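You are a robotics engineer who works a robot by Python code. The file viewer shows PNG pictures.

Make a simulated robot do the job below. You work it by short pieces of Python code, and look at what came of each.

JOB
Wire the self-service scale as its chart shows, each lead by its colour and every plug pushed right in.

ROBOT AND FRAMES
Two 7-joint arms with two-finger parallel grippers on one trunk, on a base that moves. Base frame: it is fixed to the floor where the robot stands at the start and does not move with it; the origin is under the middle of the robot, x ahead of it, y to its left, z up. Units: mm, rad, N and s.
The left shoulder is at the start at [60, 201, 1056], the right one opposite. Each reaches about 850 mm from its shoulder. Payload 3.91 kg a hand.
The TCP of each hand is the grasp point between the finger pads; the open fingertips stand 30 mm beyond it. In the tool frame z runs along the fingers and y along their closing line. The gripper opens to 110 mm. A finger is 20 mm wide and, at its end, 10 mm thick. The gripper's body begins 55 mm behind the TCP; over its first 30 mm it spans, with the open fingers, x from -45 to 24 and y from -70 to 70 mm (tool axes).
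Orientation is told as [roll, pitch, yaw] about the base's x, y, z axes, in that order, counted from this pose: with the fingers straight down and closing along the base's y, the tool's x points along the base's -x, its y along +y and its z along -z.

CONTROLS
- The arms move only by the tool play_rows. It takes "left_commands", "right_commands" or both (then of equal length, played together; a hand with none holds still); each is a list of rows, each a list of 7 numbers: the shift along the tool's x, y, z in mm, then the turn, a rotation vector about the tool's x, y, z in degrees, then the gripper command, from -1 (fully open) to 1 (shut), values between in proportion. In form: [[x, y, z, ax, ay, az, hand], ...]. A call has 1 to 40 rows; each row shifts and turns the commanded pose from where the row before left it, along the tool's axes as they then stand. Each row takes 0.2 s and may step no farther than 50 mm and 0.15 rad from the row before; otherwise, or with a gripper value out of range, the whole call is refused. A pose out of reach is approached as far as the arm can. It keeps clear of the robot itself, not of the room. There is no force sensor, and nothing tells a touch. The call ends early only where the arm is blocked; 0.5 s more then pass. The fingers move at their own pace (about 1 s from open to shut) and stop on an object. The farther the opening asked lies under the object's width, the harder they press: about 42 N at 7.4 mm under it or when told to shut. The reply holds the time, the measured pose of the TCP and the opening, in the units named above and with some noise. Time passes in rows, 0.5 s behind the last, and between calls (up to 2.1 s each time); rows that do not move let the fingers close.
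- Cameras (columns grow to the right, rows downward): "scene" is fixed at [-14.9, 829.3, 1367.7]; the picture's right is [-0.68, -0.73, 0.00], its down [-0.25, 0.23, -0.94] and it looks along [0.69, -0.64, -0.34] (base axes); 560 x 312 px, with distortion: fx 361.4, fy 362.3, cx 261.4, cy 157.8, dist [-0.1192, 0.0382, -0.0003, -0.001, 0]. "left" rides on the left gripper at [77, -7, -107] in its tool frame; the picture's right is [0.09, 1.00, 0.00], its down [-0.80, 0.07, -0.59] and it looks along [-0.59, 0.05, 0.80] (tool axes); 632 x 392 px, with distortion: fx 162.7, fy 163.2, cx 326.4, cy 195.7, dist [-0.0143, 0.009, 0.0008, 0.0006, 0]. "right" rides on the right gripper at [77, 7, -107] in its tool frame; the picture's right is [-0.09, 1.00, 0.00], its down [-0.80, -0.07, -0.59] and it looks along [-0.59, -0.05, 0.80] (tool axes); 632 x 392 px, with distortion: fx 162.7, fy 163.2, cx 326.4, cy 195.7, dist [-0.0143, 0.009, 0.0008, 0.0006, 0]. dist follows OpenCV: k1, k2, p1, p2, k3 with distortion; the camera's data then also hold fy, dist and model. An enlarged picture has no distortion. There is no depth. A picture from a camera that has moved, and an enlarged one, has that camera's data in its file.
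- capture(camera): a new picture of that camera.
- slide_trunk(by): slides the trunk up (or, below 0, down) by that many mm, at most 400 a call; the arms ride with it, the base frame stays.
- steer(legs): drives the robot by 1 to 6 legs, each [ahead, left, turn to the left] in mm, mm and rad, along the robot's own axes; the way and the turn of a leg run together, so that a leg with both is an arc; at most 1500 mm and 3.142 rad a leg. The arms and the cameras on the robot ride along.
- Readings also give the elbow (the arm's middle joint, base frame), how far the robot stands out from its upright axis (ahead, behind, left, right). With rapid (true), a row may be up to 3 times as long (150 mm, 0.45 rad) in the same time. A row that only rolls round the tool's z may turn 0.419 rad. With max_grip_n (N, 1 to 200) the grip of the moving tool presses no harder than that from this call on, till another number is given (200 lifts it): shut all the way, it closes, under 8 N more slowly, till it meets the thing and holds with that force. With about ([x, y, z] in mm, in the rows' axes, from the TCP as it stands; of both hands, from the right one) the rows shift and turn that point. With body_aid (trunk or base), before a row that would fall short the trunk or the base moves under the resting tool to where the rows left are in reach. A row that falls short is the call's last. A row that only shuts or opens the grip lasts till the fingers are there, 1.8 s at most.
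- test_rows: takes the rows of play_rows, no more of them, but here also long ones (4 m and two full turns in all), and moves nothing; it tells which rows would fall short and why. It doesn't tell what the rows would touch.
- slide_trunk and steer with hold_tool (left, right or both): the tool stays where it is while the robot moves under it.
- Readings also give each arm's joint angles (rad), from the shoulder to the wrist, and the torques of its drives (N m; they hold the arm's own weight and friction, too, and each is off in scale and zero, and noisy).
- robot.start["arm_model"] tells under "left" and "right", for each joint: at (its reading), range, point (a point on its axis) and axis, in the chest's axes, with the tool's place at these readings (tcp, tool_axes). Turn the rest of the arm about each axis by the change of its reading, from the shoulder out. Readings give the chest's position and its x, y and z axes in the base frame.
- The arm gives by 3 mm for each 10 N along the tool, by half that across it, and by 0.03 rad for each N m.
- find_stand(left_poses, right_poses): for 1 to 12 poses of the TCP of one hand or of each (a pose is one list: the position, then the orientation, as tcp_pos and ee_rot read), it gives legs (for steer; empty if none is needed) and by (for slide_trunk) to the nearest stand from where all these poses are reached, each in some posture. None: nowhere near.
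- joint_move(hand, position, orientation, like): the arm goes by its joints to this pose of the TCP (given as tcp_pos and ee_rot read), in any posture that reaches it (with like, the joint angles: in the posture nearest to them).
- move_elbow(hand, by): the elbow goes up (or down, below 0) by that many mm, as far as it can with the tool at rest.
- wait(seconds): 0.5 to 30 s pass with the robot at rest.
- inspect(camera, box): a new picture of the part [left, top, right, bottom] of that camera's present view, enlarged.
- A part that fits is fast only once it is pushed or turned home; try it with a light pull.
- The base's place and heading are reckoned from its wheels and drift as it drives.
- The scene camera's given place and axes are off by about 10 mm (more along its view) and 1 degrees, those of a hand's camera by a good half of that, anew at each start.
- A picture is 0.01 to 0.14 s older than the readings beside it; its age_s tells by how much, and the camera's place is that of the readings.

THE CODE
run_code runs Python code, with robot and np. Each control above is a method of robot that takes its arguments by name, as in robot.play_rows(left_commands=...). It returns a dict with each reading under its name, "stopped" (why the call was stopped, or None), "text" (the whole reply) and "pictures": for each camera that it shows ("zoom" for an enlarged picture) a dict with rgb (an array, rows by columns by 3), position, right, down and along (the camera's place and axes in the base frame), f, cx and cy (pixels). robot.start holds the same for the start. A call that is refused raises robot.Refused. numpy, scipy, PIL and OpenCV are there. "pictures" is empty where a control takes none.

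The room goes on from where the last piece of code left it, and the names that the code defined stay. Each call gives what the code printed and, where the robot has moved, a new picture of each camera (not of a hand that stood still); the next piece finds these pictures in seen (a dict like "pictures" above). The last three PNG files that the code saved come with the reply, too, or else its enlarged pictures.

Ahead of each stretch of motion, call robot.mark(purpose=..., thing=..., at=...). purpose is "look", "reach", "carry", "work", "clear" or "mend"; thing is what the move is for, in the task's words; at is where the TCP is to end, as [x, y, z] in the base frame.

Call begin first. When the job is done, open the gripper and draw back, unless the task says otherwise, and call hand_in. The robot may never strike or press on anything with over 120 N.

Request:
begin()

```text
The code runs in /workdir/runs/start0.
time_s: 0.0
left_tcp_pos: [296.8, 333.2, 1295.2]
left_ee_rot: [0.001, 0.001, 0.0]
left_grip_width: 110.0
left_joint angles: [1.126, -0.274, 0.853, 1.288, -0.14, 1.934, -0.339]
left_joint torques: [-1.33, -5.04, 0.69, -5.5, 0.07, 0.1, -0.04]
left_elbow: [20.3, 234.0, 1391.2]
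right_tcp_pos: [310.6, 6.3, 1254.0]
right_ee_rot: [0.001, 0.001, 0.001]
right_grip_width: 110.1
right_joint angles: [-0.63, 0.33, 0.421, 1.302, -0.316, 1.836, 1.014]
right_joint torques: [-3.2, -7.42, 2.1, -5.44, -0.06, -0.02, -0.03]
right_elbow: [149.0, -249.0, 1377.5]
trunk travel left (down, up): [-500.0, 90.0]
robot x, y, heading: [-0.6, 0.7, 0.001]
stands out: [361.0, 287.0, 403.0, 327.0]
chest position: [1.5, -0.5, 1055.6]
chest axes: [[1.0, 0.0, -0.001], [0.0, 1.0, -0.0005], [0.001, 0.0005, 1.0]]
at 0 s; pictures: scene, right, left
```

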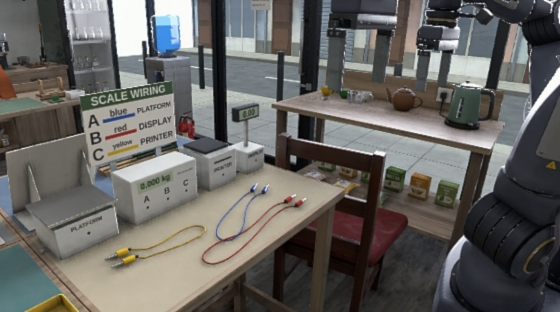

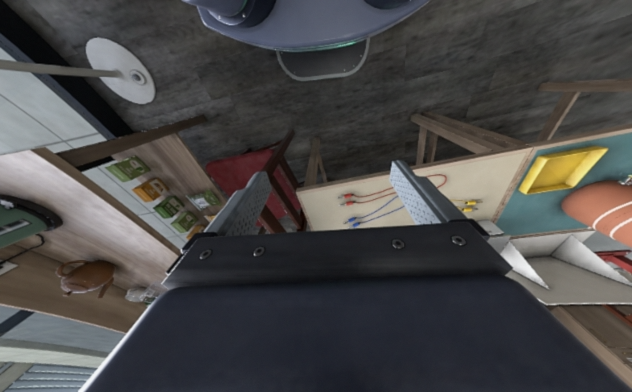

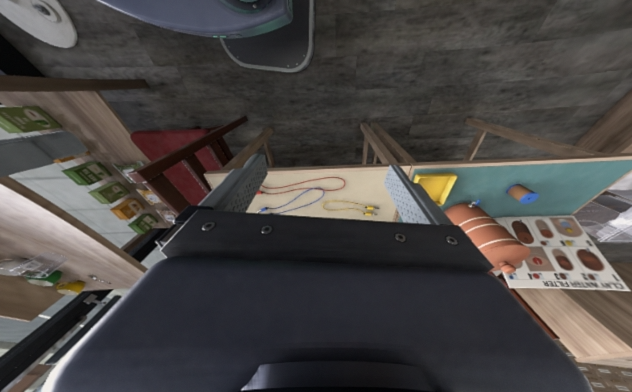

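```python
import numpy as np, cv2, json
from PIL import Image
print(robot.start.keys())
for k,v in robot.start['pictures'].items():
    print(k,{a:(b if a!='rgb' else b.shape) for a,b in v.items()})
print(robot.start['arm_model'])
r=robot.inspect(camera='scene',box=[60,75,200,175])
Image.fromarray(r['pictures']['zoom']['rgb']).save('a.png')
print({a:(b if a!='rgb' else b.shape) for a,b in r['pictures']['zoom'].items()})
r=robot.inspect(camera='scene',box=[20,140,210,275])
Image.fromarray(r['pictures']['zoom']['rgb']).save('b.png')
r=robot.inspect(camera='scene',box=[170,95,320,220])
Image.fromarray(r['pictures']['zoom']['rgb']).save('c.png')
```

```text
dict_keys(['stopped', 'text', 'time_s', 'left_tcp_pos', 'left_ee_rot', 'left_grip_width', 'left_joint angles', 'left_joint torques', 'left_elbow', 'right_tcp_pos', 'right_ee_rot', 'right_grip_width', 'right_joint angles', 'right_joint torques', 'right_elbow', 'trunk travel left (down, up)', 'robot x, y, heading', 'stands out', 'chest position', 'chest axes', 'pictures', 'arm_model'])
scene {'position': array([ -14.9,  829.3, 1367.7]), 'right': array([-0.6807, -0.7326,  0.    ]), 'down': array([-0.247 ,  0.2295, -0.9414]), 'along': array([ 0.6897, -0.6408, -0.3372]), 'f': 361.4, 'cx': 261.4, 'cy': 157.8, 'fy': 362.3, 'dist': array([-0.1192,  0.0382, -0.0003, -0.001 ,  0.    ]), 'model': 'radial', 'age_s': 0.02, 'rgb': (312, 560, 3)}
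right {'position': array([ 232.2,   14.3, 1362. ]), 'right': array([ 8.780e-02,  9.962e-01, -8.000e-04]), 'down': array([ 0.8025, -0.0702,  0.5925]), 'along': array([ 0.5901, -0.0527, -0.8056]), 'f': 162.7, 'cx': 326.4, 'cy': 195.7, 'fy': 163.2, 'dist': array([-0.0143,  0.009 ,  0.0008,  0.0006,  0.    ]), 'model': 'radial', 'age_s': 0.049, 'rgb': (392, 632, 3)}
left {'position': array([ 220.8,  324.6, 1402.2]), 'right': array([-0.0879,  0.9961, -0.0012]), 'down': array([0.801 , 0.0714, 0.5943]), 'along': array([ 0.5921,  0.0513, -0.8043]), 'f': 162.7, 'cx': 326.4, 'cy': 195.7, 'fy': 163.2, 'dist': array([-0.0143,  0.009 ,  0.0008,  0.0006,  0.    ]), 'model': 'radial', 'age_s': 0.023, 'rgb': (392, 632, 3)}
{'left': {'at': [1.12591, -0.27437, 0.85312, 1.28788, -0.13928, 1.934, -0.33772], 'range': [[-2.25147, 2.25147], [-1.46608, 2.05949], [-2.56563, 2.56563], [0.03491, 2.6529], [-2.86234, 2.86234], [-2.00713, 2.00713], [-3.00197, 3.00197]], 'point': [[59.1, 145.8, -150.8], [59.0, 200.9, 0.4], [47.1, 211.0, 100.6], [19.3, 234.6, 334.3], [107.3, 265.5, 369.9], [294.3, 331.2, 445.5], [294.4, 331.2, 375.5]], 'axis': [[-0.0009, 0.3424, 0.9396], [-0.9025, 0.4043, -0.1482], [0.1175, -0.0999, -0.988], [-0.2814, 0.9508, -0.1296], [-0.8817, -0.3095, -0.3562], [-0.3313, 0.9435, 0.0002], [-0.0009, -0.0005, 1.0]], 'slides': [False, False, False, False, False, False, False], 'tcp': [294.5, 331.3, 240.5], 'tool_axes': [[-1.0, 0.0001, -0.0009], [0.0001, 1.0, 0.0005], [0.0009, 0.0005, -1.0]]}, 'right': {'at': [-0.62971, 0.33057, 0.4215, 1.30149, -0.31503, 1.83678, 1.01456], 'range': [[-2.25147, 2.25147], [-1.46608, 2.05949], [-2.56563, 2.56563], [0.03491, 2.6529], [-2.86234, 2.86234], [-2.00713, 2.00713], [-3.00197, 3.00197]], 'point': [[59.1, -146.7, -151.0], [59.0, -201.9, 0.2], [85.5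, -216.7, 96.9], [147.4, -251.0, 322.7], [198.2, -169.3, 349.1], [306.4, 4.5, 405.0], [306.4, 4.5, 335.0]], 'axis': [[0.0009, 0.3434, -0.9392], [-0.5892, 0.759, 0.2769], [0.2615, -0.1452, 0.9542], [-0.8504, 0.433, 0.2989], [0.5097, 0.8189, 0.2638], [-0.849, 0.5284, 0.0], [0.0005, 0.0008, -1.0]], 'slides': [False, False, False, False, False, False, False], 'tcp': [306.5, 4.6, 200.0], 'tool_axes': [[-1.0, 0.0005, -0.0005], [0.0005, 1.0, 0.0008], [0.0005, 0.0008, -1.0]]}}
{'position': array([ -14.9,  829.3, 1367.7]), 'right': array([-0.6807, -0.7326,  0.    ]), 'down': array([-0.247 ,  0.2295, -0.9414]), 'along': array([ 0.6897, -0.6408, -0.3372]), 'f': 1085.9, 'cx': 687.2, 'cy': 258.1, 'age_s': 0.02, 'rgb': (312, 560, 3)}
at 0 s; pictures: a.png, b.png, c.png
```

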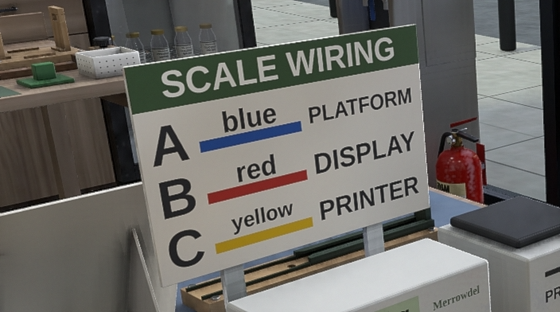

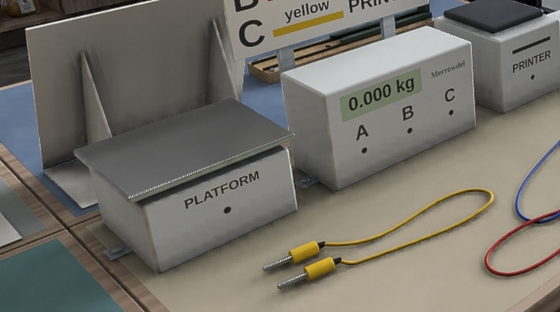

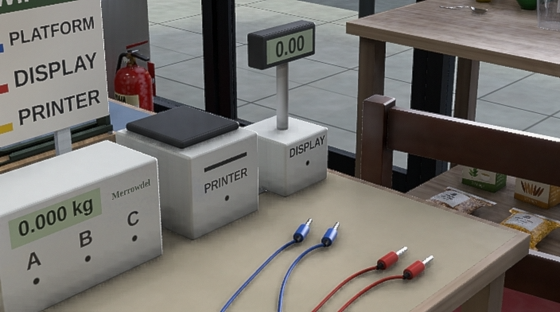

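```python
def ray(p,u,v):
    if 'dist' in p:
        K=np.array([[p['f'],0,p['cx']],[0,p.get('fy',p['f']),p['cy']],[0,0,1]])
        x,y=cv2.undistortPointsIter(np.array([[[u,v]]],float),K,np.array(p['dist']),None,None,(3,50,1e-9))[0,0]
    else:
        x=(u-p['cx'])/p['f'];y=(v-p['cy'])/p.get('fy',p['f'])
    d=np.array(p['along'])+x*np.array(p['right'])+y*np.array(p['down'])
    return np.array(p['position'],float),d/np.linalg.norm(d)
def proj(p,X):
    d=np.array(X,float)-p['position']
    c=np.array([d@p['right'],d@p['down'],d@p['along']])
    if 'dist' in p:
        K=np.array([[p['f'],0,p['cx']],[0,p.get('fy',p['f']),p['cy']],[0,0,1]])
        return cv2.projectPoints(c[None],np.zeros(3),np.zeros(3),K,np.array(p['dist']))[0][0,0]
    return np.array([p['cx']+p['f']*c[0]/c[2],p['cy']+p.get('fy',p['f'])*c[1]/c[2]])
def tri(*rays):
    A=np.zeros((3,3));b=np.zeros(3)
    for o,d in rays:
        M=np.eye(3)-np.outer(d,d);A+=M;b+=M@o
    X=np.linalg.solve(A,b)
    return X,[round(float(np.linalg.norm(np.cross(X-o,d))),1) for o,d in rays]
def hit(r,axis,val):
    o,d=r;return o+d*(val-o[axis])/d[axis]
Z={}
def zoom(cam,box,name,scale=1):
    p=robot.inspect(camera=cam,box=[int(b) for b in box])['pictures']['zoom'];Z[name]=p
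    im=Image.fromarray(p['rgb'])
    if scale!=1: im=im.resize((im.width*scale,im.height*scale),Image.LANCZOS)
    im.save(name+'.png');return p
np.set_printoptions(precision=1,suppress=True)
zoom('left',[245,160,400,235],'l0');zoom('right',[325,160,500,235],'r0');zoom('scene',[90,170,330,285],'s0')
for k in Z: print(k,{a:(b if a!='rgb' else b.shape) for a,b in Z[k].items()})
```

```text
l0 {'position': array([ 220.8,  324.6, 1402.2]), 'right': array([-0.1,  1. , -0. ]), 'down': array([0.8, 0.1, 0.6]), 'along': array([ 0.6,  0.1, -0.8]), 'f': 660.7, 'cx': 332.1, 'cy': 187.4, 'age_s': 0.023, 'rgb': (389, 632, 3)}
r0 {'position': array([ 232.2,   14.3, 1362. ]), 'right': array([ 0.1,  1. , -0. ]), 'down': array([ 0.8, -0.1,  0.6]), 'along': array([ 0.6, -0.1, -0.8]), 'f': 585.9, 'cx': 4.8, 'cy': 188.5, 'age_s': 0.049, 'rgb': (389, 632, 3)}
s0 {'position': array([ -14.9,  829.3, 1367.7]), 'right': array([-0.7, -0.7,  0. ]), 'down': array([-0.2,  0.2, -0.9]), 'along': array([ 0.7, -0.6, -0.3]), 'f': 815.4, 'cx': 401.8, 'cy': -7.0, 'age_s': 0.02, 'rgb': (312, 560, 3)}
at 0 s; pictures: l0.png, r0.png, s0.png
```

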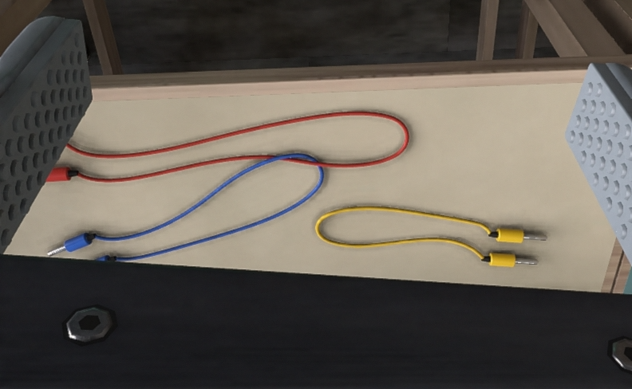

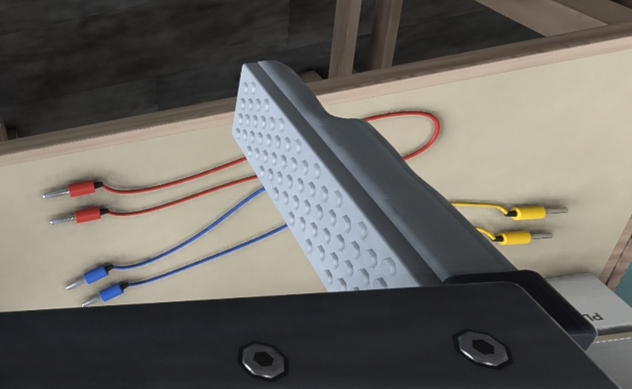

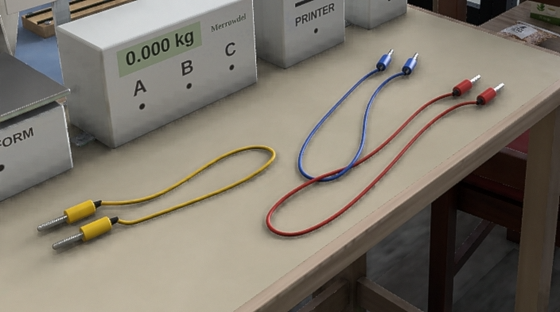

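```python
np.set_printoptions(precision=1,suppress=True)
P={'y1':dict(l0=(511,236),r0=(529,213),s0=(97,229)),
'y2':dict(l0=(502,260),r0=(515,238),s0=(80,211)),
'r1':dict(r0=(82,189),s0=(486,96)),
'r2':dict(l0=(57,174),r0=(88,215),s0=(462,88)),
'b1':dict(l0=(76,243),r0=(96,274),s0=(410,65)),
'b2':dict(r0=(111,292),s0=(384,61))}
for k,v in P.items():
    print(k,tri(*[ray(Z[c],*uv) for c,uv in v.items()]))
    if 'l0' in v: print('   lr',tri(*[ray(Z[c],*uv) for c,uv in v.items() if c!='s0']))
zoom('scene',[205,215,265,255],'s1',2);zoom('left',[295,178,345,208],'l1');zoom('scene',[90,235,150,275],'s2',2)
```

```text
y1 (array([700.3, 572.4, 845.3]), [16.4, 4.0, 19.8])
   lr (array([689.7, 565.3, 843.3]), [6.4, 6.4])
y2 (array([738.6, 572.6, 845.6]), [17.9, 4.4, 22.0])
   lr (array([725.1, 563.4, 845.1]), [6.6, 6.6])
r1 (array([624.9,  67.4, 857. ]), [12.3, 12.3])
r2 (array([652.2,  76. , 855.4]), [16.7, 6.7, 21.1])
   lr (array([649.6,  71.6, 842.3]), [6.9, 6.9])
b1 (array([744.6,  84.6, 858.5]), [17.5, 7.6, 24.0])
   lr (array([739.2,  80.3, 847.7]), [6.0, 6.0])
b2 (array([790.9, 102.7, 859.8]), [16.2, 16.2])
at 0 s; pictures: s1.png, l1.png, s2.png
```

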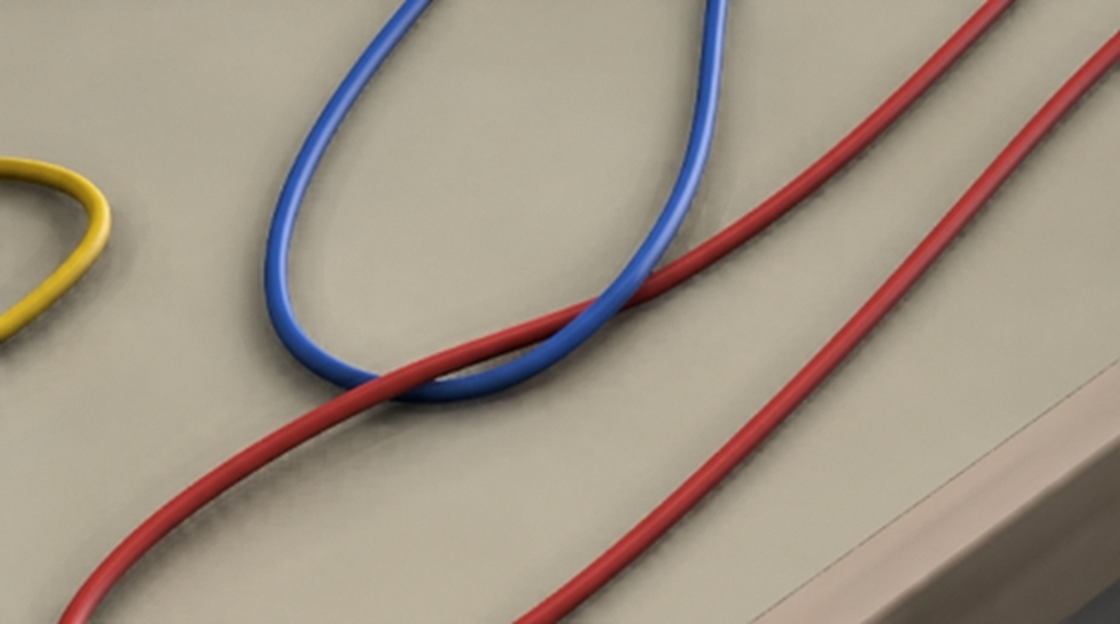

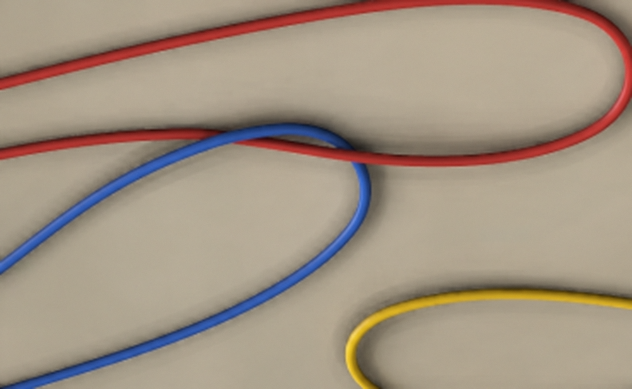

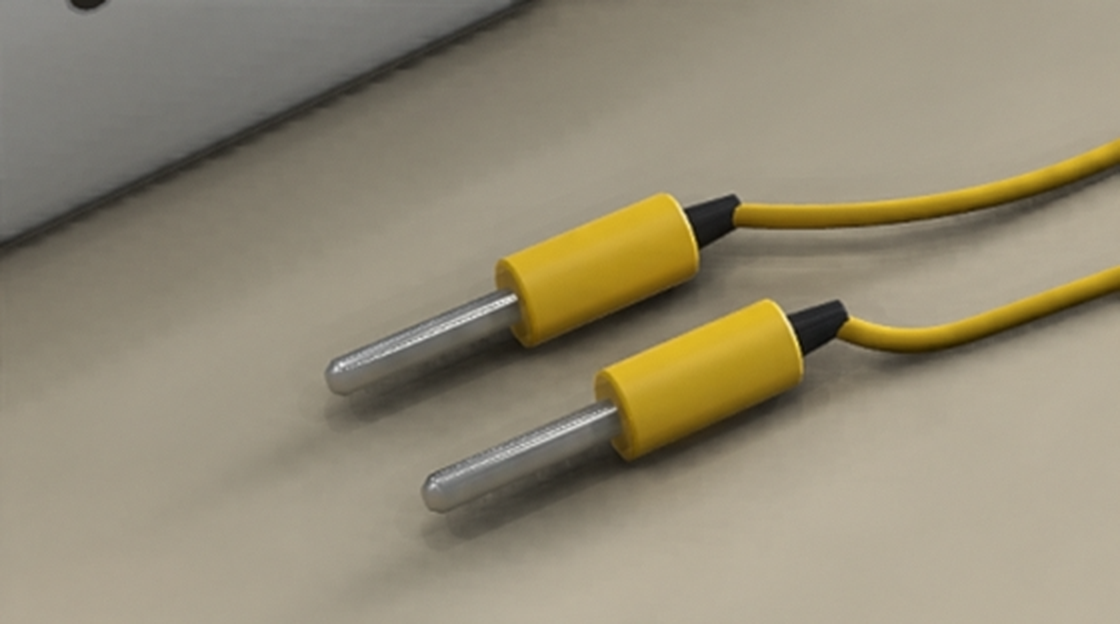

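```python
zoom('scene',[20,180,130,265],'s3',2);zoom('scene',[105,145,205,230],'s4',2);zoom('scene',[180,95,280,195],'s5',2)
```

```text
at 0 s; pictures: s3.png, s4.png, s5.png
```

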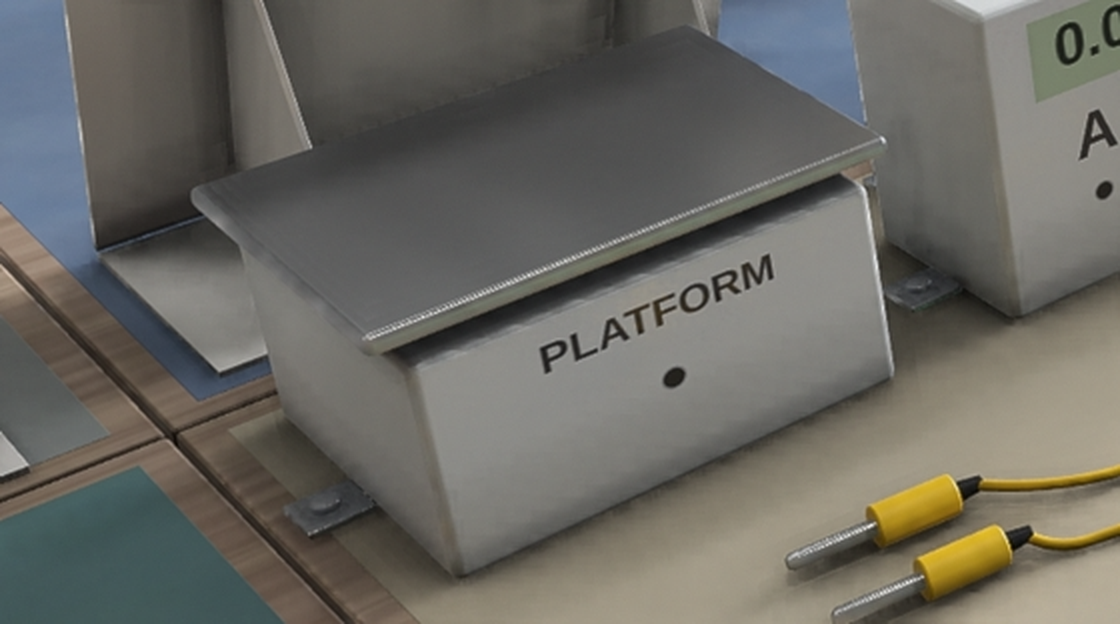

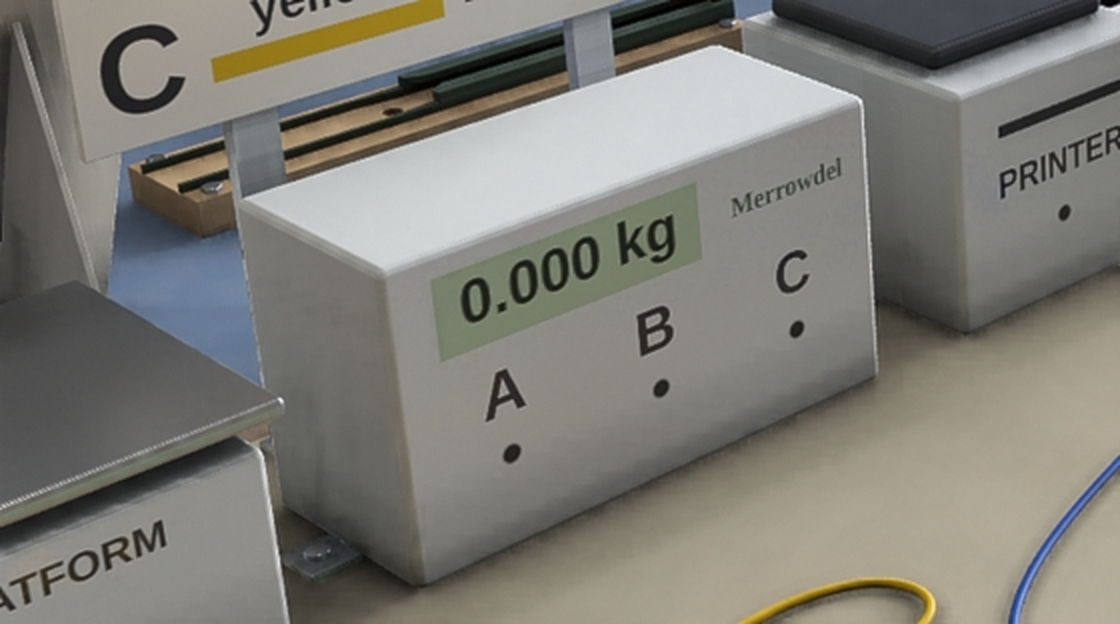

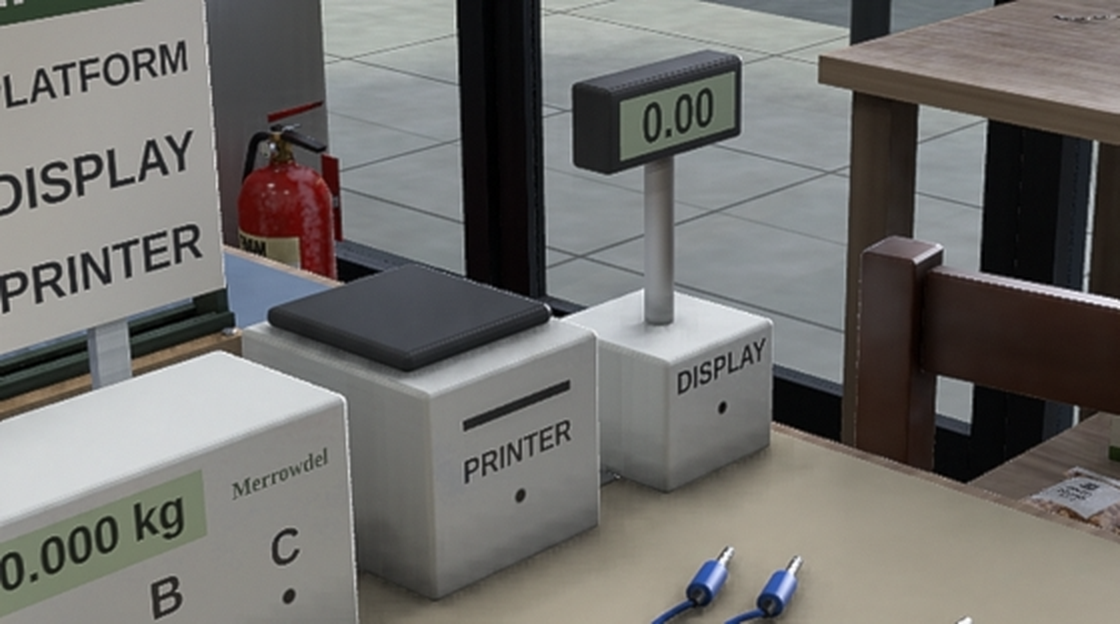

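```python
zoom('left',[120,0,520,250],'l2',2);zoom('right',[180,0,580,250],'r2',2);zoom('scene',[200,110,560,312],'s6',2)
```

```text
at 0 s; pictures: l2.png, r2.png, s6.png
```

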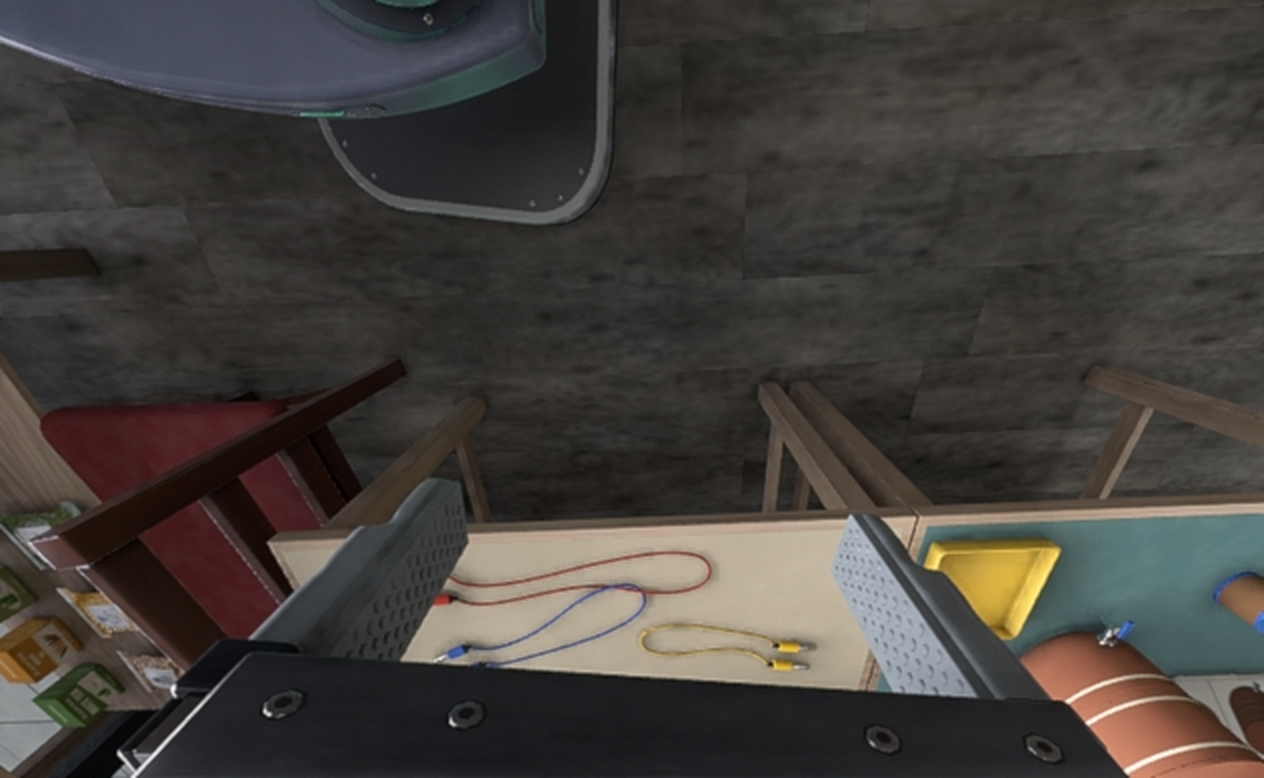

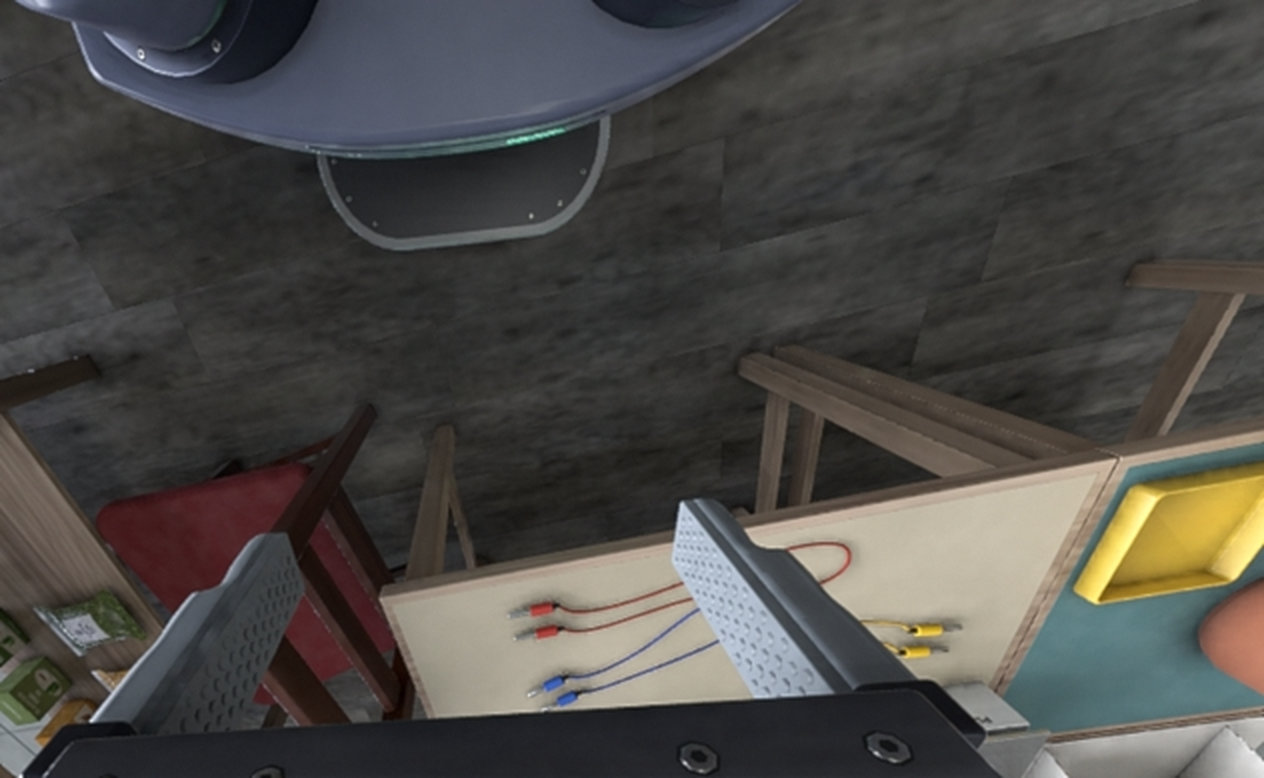

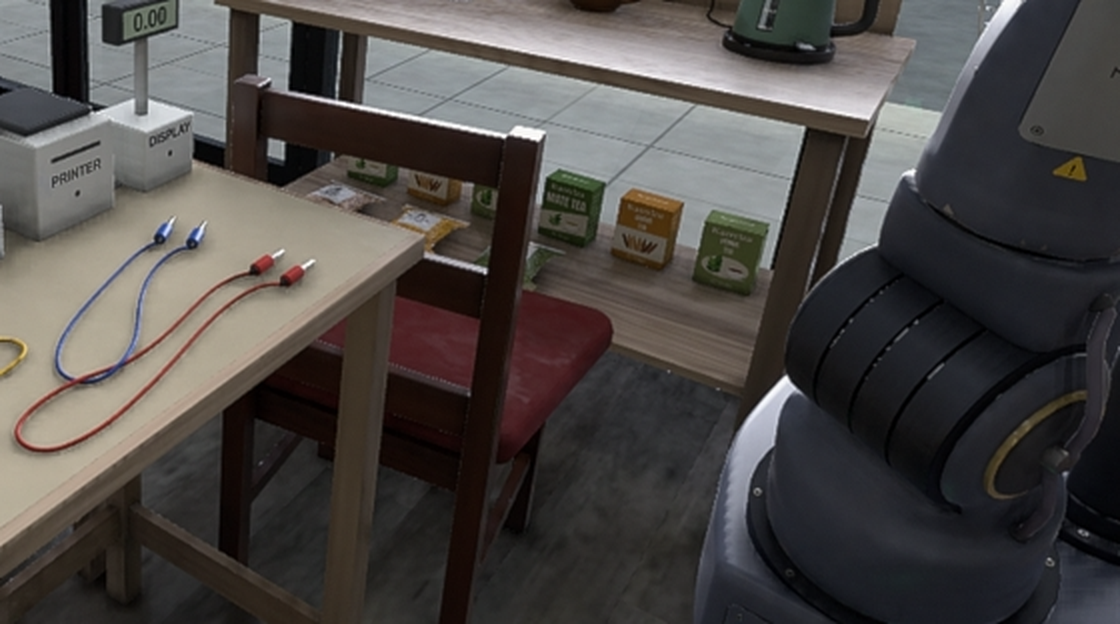

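```python
from scipy.optimize import least_squares
from scipy.spatial.transform import Rotation as Rot
def corr(p,e):
    # e: 3 shift (cam axes, mm), 3 rot (cam axes, rad)
    R=np.array([p['right'],p['down'],p['along']]).T
    U,_,Vt=np.linalg.svd(R);R=U@Vt
    R2=R@Rot.from_rotvec(e[3:]).as_matrix()
    q=dict(p);q['position']=np.array(p['position'])+R@e[:3];q['right'],q['down'],q['along']=R2.T
    return q
O={k:dict(v) for k,v in P.items()}
O['cnr']=dict(l2=(135,270.5),r2=(191,298),s6=(212.5,119))
O['cnl']=dict(l2=(458.5,257.5),r2=(558.5,228.5))
O['legL']=dict(l2=(384,194),r2=(372,182))
O['legR']=dict(l2=(238,201),r2=(222,214))
O['chair']=dict(l2=(26,272),s6=(263,67))
names=list(O)
def camof(n): return {'l':0,'r':1,'s':2}[n[0]]
def res(x):
    E=x[:18].reshape(3,6);X=x[18:].reshape(-1,3);r=[]
    for i,n in enumerate(names):
        for c,uv in O[n].items():
            w=1 if n not in('legL','legR','chair') else .4
            r+=list(w*(proj(corr(Z[c],E[camof(c)]),X[i])-uv)/1.0)
    r+=list((E[:2,:3]/4).ravel())+list((E[:2,3:]/0.007).ravel())+list(E[2,:3]/9)+list(E[2,3:]/0.013)
    for i in range(1,6): r.append((X[i,2]-X[0,2])/1)
    r.append((X[6,2]-X[0,2]+8.5)/2);r.append((X[7,2]-X[0,2]+8.5)/2);r.append(X[8,2]/10);r.append(X[9,2]/10)
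    return np.array(r)
x0=np.r_[np.zeros(18),np.concatenate([tri(*[ray(Z[c],*uv) for c,uv in O[n].items()])[0] for n in names])]
s=least_squares(res,x0,x_scale='jac');E0=s.x[:18].reshape(3,6);X=s.x[18:].reshape(-1,3)
print(s.cost,E0[:,:3],np.degrees(E0[:,3:]))
for n,x in zip(names,X):print(n,x)
zt=X[0,2]-8.5
def sr(n,u,v): return ray(corr(Z[n],E0[2]),u/2,v/2)
F={'plat':('s3',(458,576),(893,377),[(674,377)],(410,368)),'scale':('s4',(422,587),(878,375),[(512,453),(661,388),(797,329)],(385,275)),'prn':('s5',(437,600),(598,524),[(520,495)],(430,395)),'dis':('s5',(667,492),(771,446),[(722,407)],(668,362))}
for k,(n,a,b,ss,t) in F.items():
    A=hit(sr(n,*a),2,zt);B=hit(sr(n,*b),2,zt);nrm=np.cross(B-A,[0,0,1]);nrm/=np.linalg.norm(nrm)
    out=[]
    for uv in ss+[t]:
        o,d=sr(n,*uv);out.append(o+d*((A-o)@nrm)/(d@nrm))
    print(k,A,B,np.degrees(np.arctan2(*(A-B)[[0,1]])),out)
print('base front',hit(ray(Z['r2'],240,123),2,250),hit(ray(Z['l2'],240,108),2,250),tri(ray(Z['r2'],531/2,216/2),ray(Z['l2'],532/2,203/2)))
```

```text
9.298950305152715 [[ 1.3  2.8 -0.2]
 [-0.9 -2.4 -1.1]
 [ 0.7  3.5  6.9]] [[-0.4  0.2 -0.1]
 [ 0.3 -0.1 -0.1]
 [-1.6  0.5 -0.6]]
y1 [699.3 575.9 832.2]
y2 [738.2 576.1 832.1]
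r1 [621.4  64.7 832. ]
r2 [659.1  71.8 831.8]
b1 [755.1  79.8 832.7]
b2 [789.1  99.7 832.6]
cnr [ 589.  -138.7  822.8]
cnl [477.1 683.6 823.4]
legL [527.5 651.8  -1. ]
legR [ 624.  -104.9   -0.2]
chair [ 556.5 -296.8  921.9]
plat [817.4 701.  823.7] [836.7 544.6 823.7] -7.050678263887249 [array([827.2, 621.9, 862.5]), array([817.4, 700.5, 905.3])]
scale [844.3 490.8 823.7] [875.  263.9 823.7] -7.7089928485318415 [array([850.3, 446.8, 862.7]), array([859.7, 376.8, 862.8]), array([869.3, 306.5, 862.7]), array([844.5, 489.1, 954.3])]
prn [882.  210.1 823.7] [900.   84.4 823.7] -8.181958608695624 [array([891.1, 146.2, 863. ]), array([882.1, 208.8, 940.6])]
dis [908.   24.9 823.7] [918.5 -70.3 823.7] -6.299857318393631 [array([913.4, -23.8, 863.6]), array([908.2,  23.9, 905.8])]
base front [246.   21.1 250. ] [219.5  12.4 250. ] (array([202.8, 110.8, 273.4]), [9.3, 9.3])
at 0 s; pictures: none, as the robot has not moved
```

```python
np.set_printoptions(precision=3,suppress=True)
for i in range(4):
    r=robot.capture(camera='right');print(r.keys() if i==0 else '',r.get('right_tcp_pos'),r.get('right_ee_rot'),r['pictures']['right']['position'],r['pictures']['right']['along'])
zoom('right',[205,155,310,220],'rfa',2);zoom('right',[360,150,465,215],'rfb',2)
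print({a:(b if a!='rgb' else b.shape) for a,b in Z['rfa'].items()})
print(robot.inspect(camera='right',box=[360,150,465,215])['text'])
```

```text
dict_keys(['stopped', 'text', 'taken', 'pictures']) None None [ 232.2   14.3 1362. ] [ 0.59  -0.053 -0.806]
 None None [ 232.2   14.3 1362. ] [ 0.59  -0.053 -0.806]
 None None [ 232.2   14.3 1362. ] [ 0.59  -0.053 -0.806]
 None None [ 232.2   14.3 1362. ] [ 0.59  -0.053 -0.806]
{'position': array([ 232.2,   14.3, 1362. ]), 'right': array([ 0.088,  0.996, -0.001]), 'down': array([ 0.802, -0.07 ,  0.593]), 'along': array([ 0.59 , -0.053, -0.806]), 'f': 970.9, 'cx': 729.7, 'cy': 244.2, 'age_s': 0.049, 'rgb': (389, 632, 3)}
5.98 times; it has an f, cx and cy of its own
at 0 s; pictures: rfa.png, rfb.png
```

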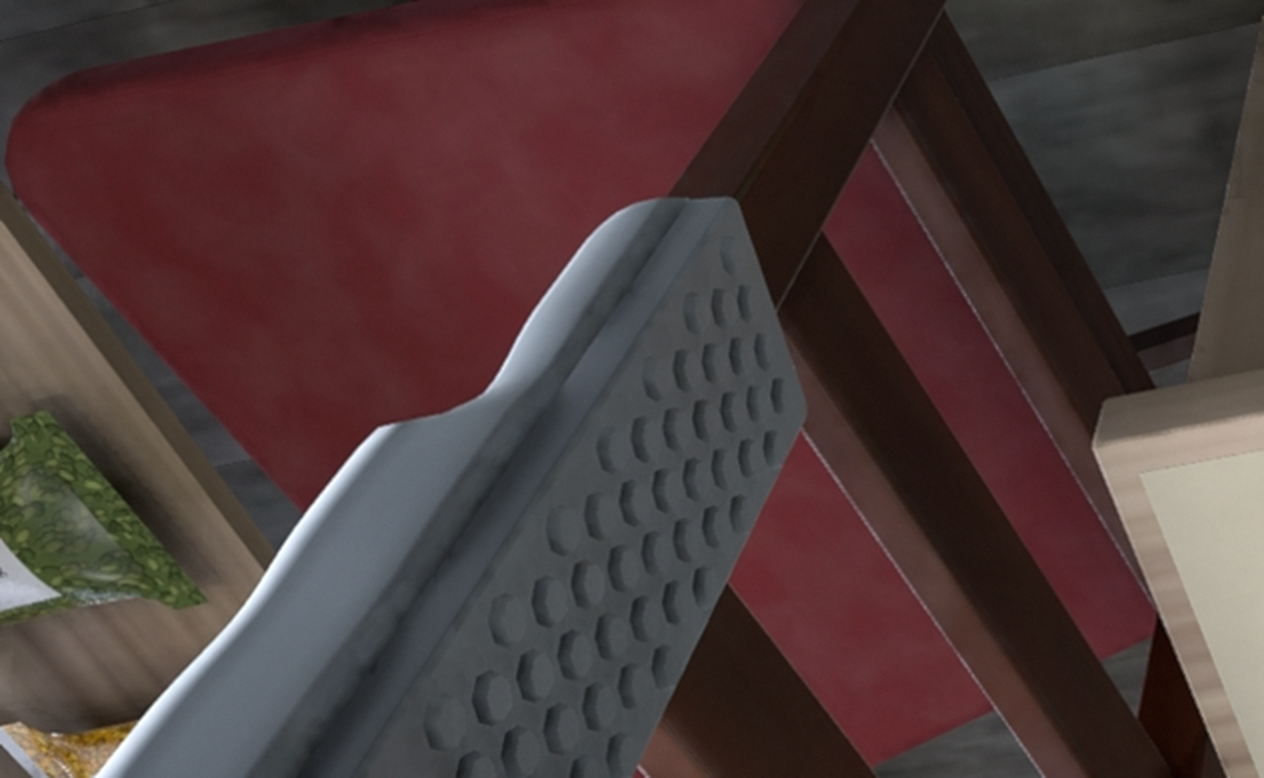

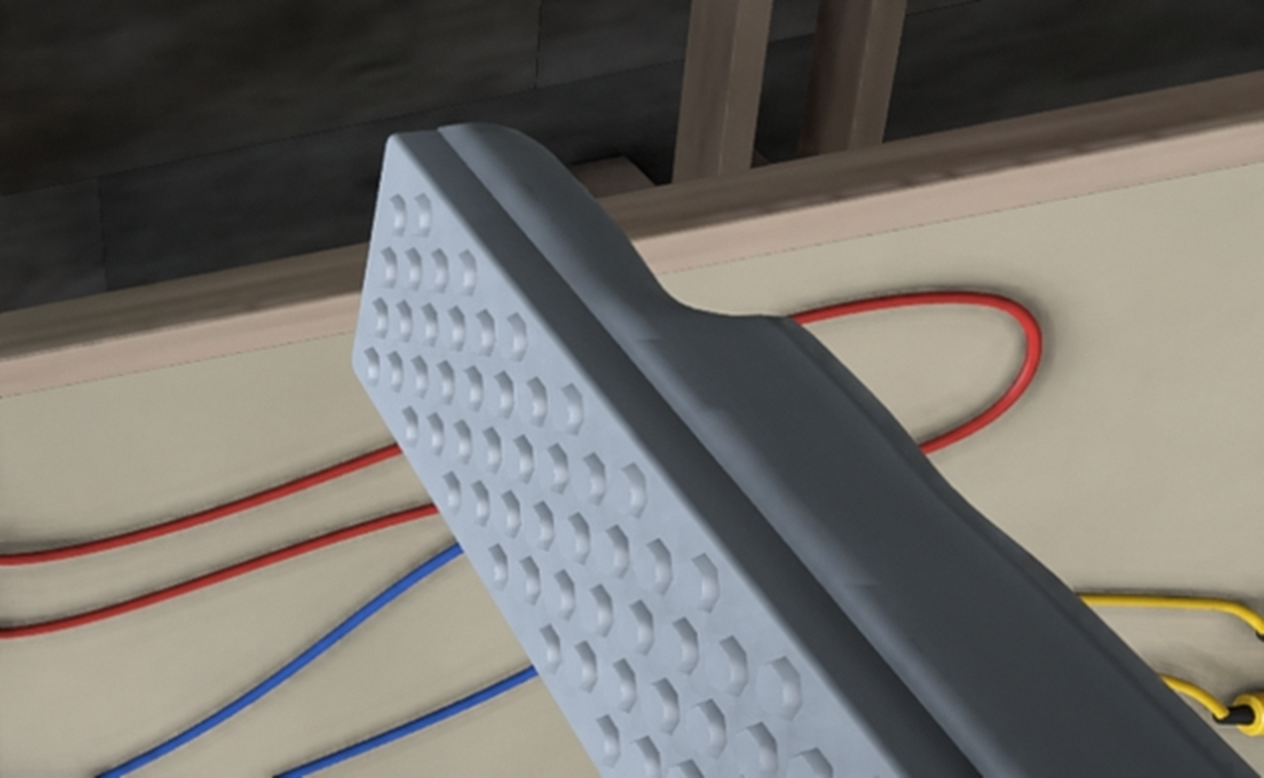

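```python
zoom('left',[210,135,315,200],'lfa',2);zoom('left',[350,148,455,213],'lfb',2)
def Rrpy(rpy): return Rot.from_euler('xyz',rpy).as_matrix()@np.diag([-1.,1,-1])
def rpy(R): return Rot.from_matrix(R@np.diag([-1.,1,-1])).as_euler('xyz')
st=robot.start
for h in('left','right'):
    R=Rrpy(st[h+'_ee_rot']);p=st['pictures'][h]
    print(h,R.T@(p['position']-np.array(st[h+'_tcp_pos'])),[R.T@p[k] for k in('right','down','along')])
def tool_cam(name,h):
    R=Rrpy(st[h+'_ee_rot']);p=dict(Z[name]);p['position']=R.T@(p['position']-np.array(st[h+'_tcp_pos']))
    for k in('right','down','along'):p[k]=R.T@p[k]
    return p
for n,pts in(('rfa',[(735,198),(808,417)]),('rfb',[(388,134),(352,365)])):
    p=tool_cam(n,'right')
    for uv in pts: print(n,hit(ray(p,uv[0]/2,uv[1]/2),1,-55 if n[-1]=='a' else 55))
```

```text
left [  76.107   -8.493 -106.932] [array([0.088, 0.996, 0.002]), array([-0.8  ,  0.072, -0.595]), array([-0.593,  0.05 ,  0.804])]
right [  78.5      8.186 -107.913] [array([-0.089,  0.996,  0.002]), array([-0.802, -0.07 , -0.593]), array([-0.591, -0.054,  0.805])]
rfa [ 11.868 -55.     28.005]
rfa [ -8.593 -55.     27.45 ]
rfb [20.026 55.    11.574]
rfb [ 2.462 55.    11.283]
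at 0 s; pictures: lfa.png, lfb.png
```

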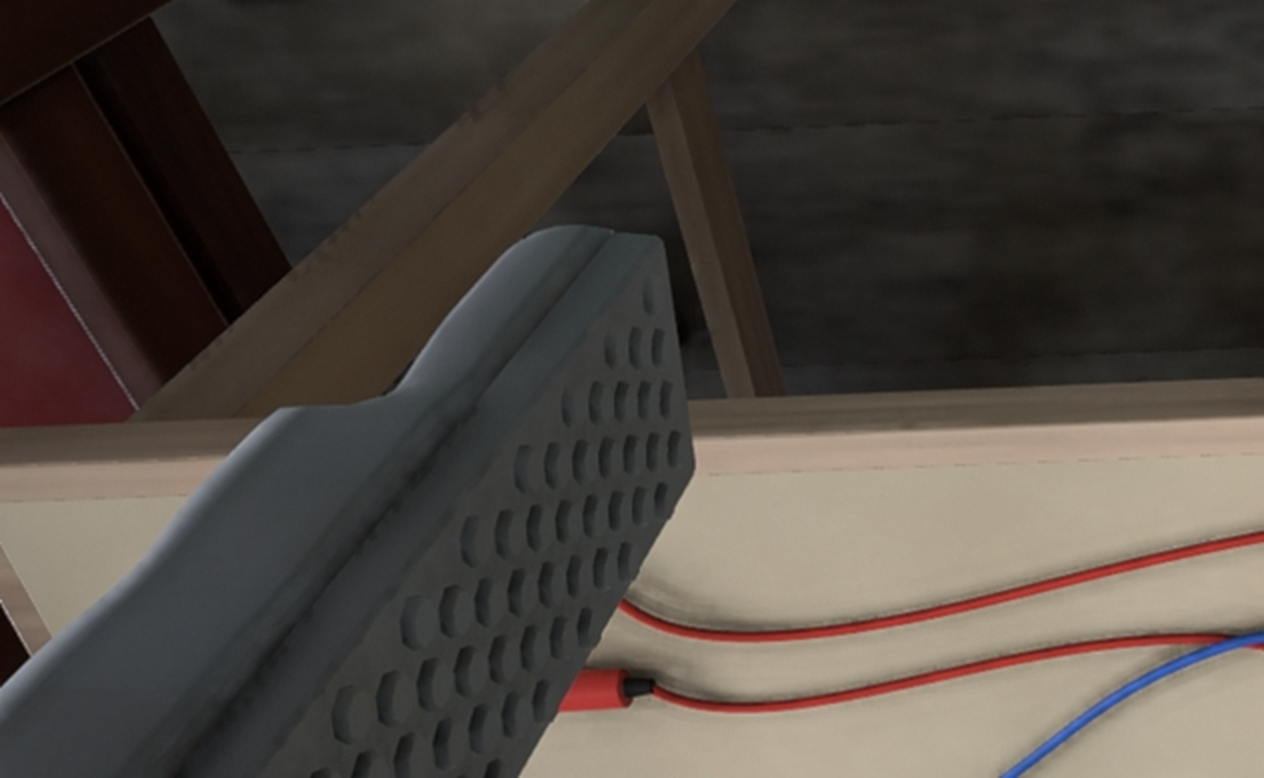

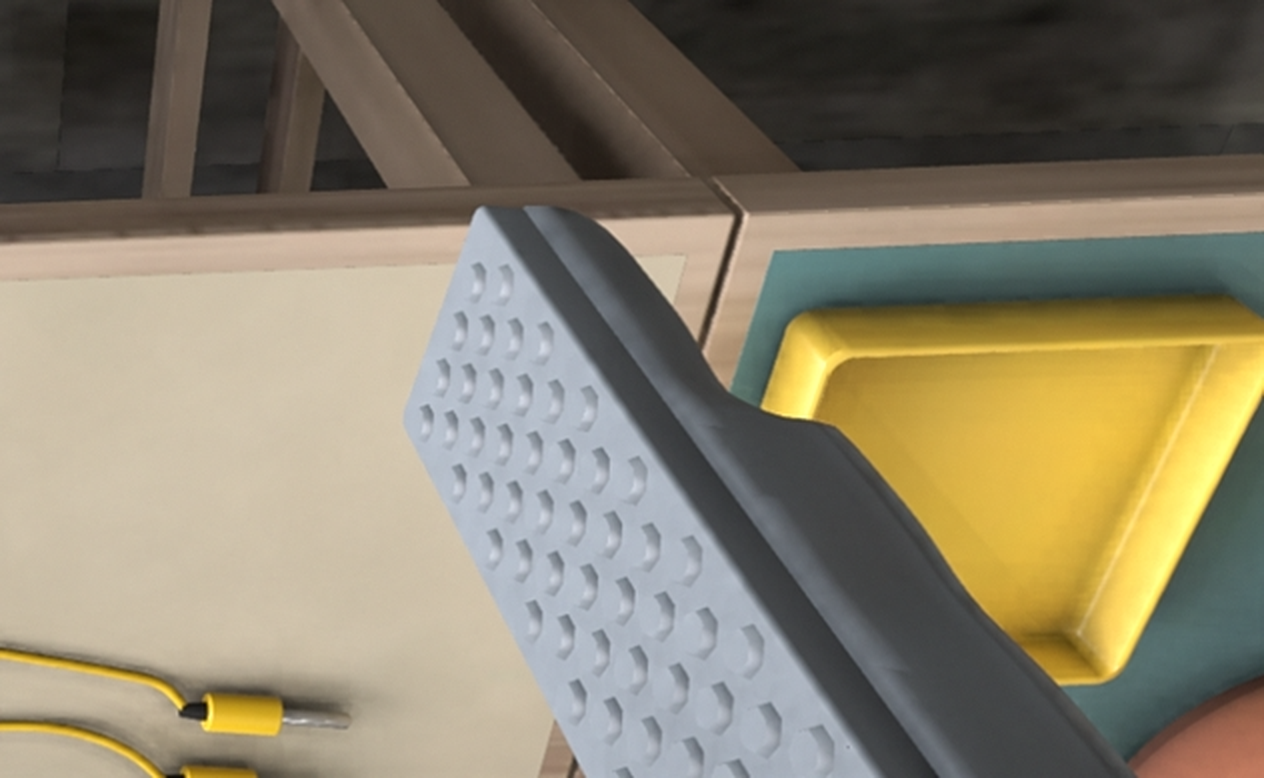

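```python
print('chest light',tri(ray(Z['l2'],300/2,115/2),ray(Z['r2'],508/2,142/2)),tri(ray(Z['l2'],343/2,114/2),ray(Z['r2'],565/2,129/2)))
FING={'right':[('rfa',(735,197),(10,-55,30)),('rfa',(809,417),(-10,-55,30)),('rfb',(388,133),(10,55,30)),('rfb',(351,365),(-10,55,30))],
'left':[('lfa',(661,235),(10,-55,30)),('lfa',(696,468),(-10,-55,30)),('lfb',(479,206),(10,55,30)),('lfb',(403,418),(-10,55,30))]}
for h in FING:
    def rs(e):
        r=[]
        for n,uv,Xf in FING[h]: r+=list(proj(corr(tool_cam(n,h),e),Xf)-np.array(uv)/2)
        return np.r_[r,e[:3]/5,e[3:]/0.008]
    s=least_squares(rs,np.zeros(6),x_scale='jac');print(h,s.x[:3],np.degrees(s.x[3:]),s.fun,corr(tool_cam(FING[h][0][0],h),s.x)['position'])
TH=np.radians(7.7)
def T2B(u,v,z=0): return np.array([u*np.cos(TH)-v*np.sin(TH),u*np.sin(TH)+v*np.cos(TH),z])
def B2T(p): return np.array([p[0]*np.cos(TH)+p[1]*np.sin(TH),-p[0]*np.sin(TH)+p[1]*np.cos(TH),p[2]])
TILT=np.radians(25)
def Rg(yaw,tilt=TILT): return Rrpy([0,-tilt,yaw])
print(Rg(0))
def pose(u,v,z,yawdeg):
    R=Rg(TH+np.radians(yawdeg));return list(T2B(u,v,z)-27*R[:,2])+list(rpy(R))
Lp=[pose(759,-22,832,-65),pose(795,-7,832,-65),pose(883,329,863,0),pose(883,505,863,0)]
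Rp=[pose(770,477,832,90),pose(809,472,832,90),pose(883,187,863,0),pose(883,25,863,0),pose(883,-146,863,0),pose(883,258,863,0),pose(625,-19,832,-90),pose(663,-17,832,-90)]
print(robot.find_stand(left_poses=Lp,right_poses=Rp)['text'])
```

```text
chest light (array([173.591,  43.145, 853.9  ]), [4.3, 4.3]) (array([171.648,  83.205, 868.018]), [4.4, 4.4])
right [-3.664 -1.583 11.193] [-0.368  0.222  0.212] [-0.687 -0.537  1.368  0.44   0.356 -2.064 -1.01   2.369 -0.733 -0.317
  2.239 -0.802  0.485  0.463] [ 73.481   4.043 -97.971]
left [1.318 1.02  7.252] [-1.087 -0.075 -0.064] [ 0.068 -2.175  0.96   2.489  0.665 -3.071 -1.782  3.206  0.264  0.204
  1.45  -2.371 -0.164 -0.139] [  71.107   -6.74  -101.708]
[[-0.906  0.     0.423]
 [ 0.     1.     0.   ]
 [-0.423  0.    -0.906]]
legs: [[300.0, 300.0, 0.0]]
by: 0.0
at 0 s; pictures: scene
```

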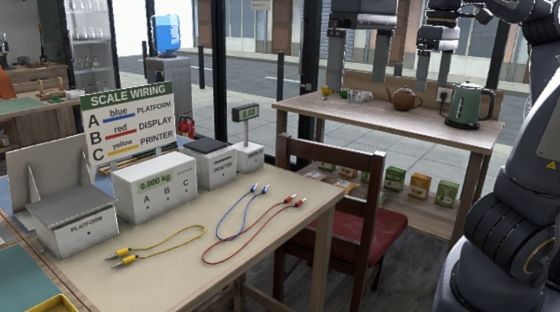

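```python
yl=[(487,232),(440,219),(390,210),(350,210),(322,219),(317,230),(330,243),(370,245),(420,240),(455,243),(482,257)]
pts=np.array([hit(ray(corr(Z['l0'],E0[0]),*uv),2,826) for uv in yl]);print('yellow len',np.linalg.norm(np.diff(pts,axis=0),axis=1).sum())
np.set_printoptions(precision=2,suppress=True)
robot.mark(purpose='reach',thing='yellow lead, first plug',at=[float(a) for a in T2B(809,460,857)])
last=robot.steer(legs=[[260,238,0.134]])
print(last['text'])
```

```text
yellow len 427.22002300245214
time_s: 2.6
left_tcp_pos: [488.5, 622.9, 1294.3]
left_ee_rot: [-0.001, 0.004, 0.137]
left_grip_width: 110.0
left_joint angles: [1.127, -0.272, 0.855, 1.286, -0.141, 1.936, -0.337]
left_joint torques: [-1.35, -5.04, 0.74, -5.67, 0.08, 0.12, -0.05]
left_elbow: [229.2, 489.3, 1390.8]
right_tcp_pos: [544.7, 301.3, 1255.5]
right_ee_rot: [-0.001, 0.004, 0.136]
right_grip_width: 110.1
right_joint angles: [-0.63, 0.332, 0.421, 1.3, -0.314, 1.838, 1.014]
right_joint torques: [-2.65, -7.26, 2.17, -5.83, -0.05, 0.01, -0.05]
right_elbow: [420.7, 24.1, 1379.3]
trunk travel left (down, up): [-500.0, 90.0]
robot x, y, heading: [238.2, 254.7, 0.143]
stands out: [361.0, 287.0, 403.0, 327.0]
chest position: [240.2, 251.6, 1055.7]
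chest axes: [[0.9905, 0.1377, -0.0011], [-0.1377, 0.9905, -0.0007], [0.001, 0.0008, 1.0]]
at 3 s; pictures: scene, right, left
```

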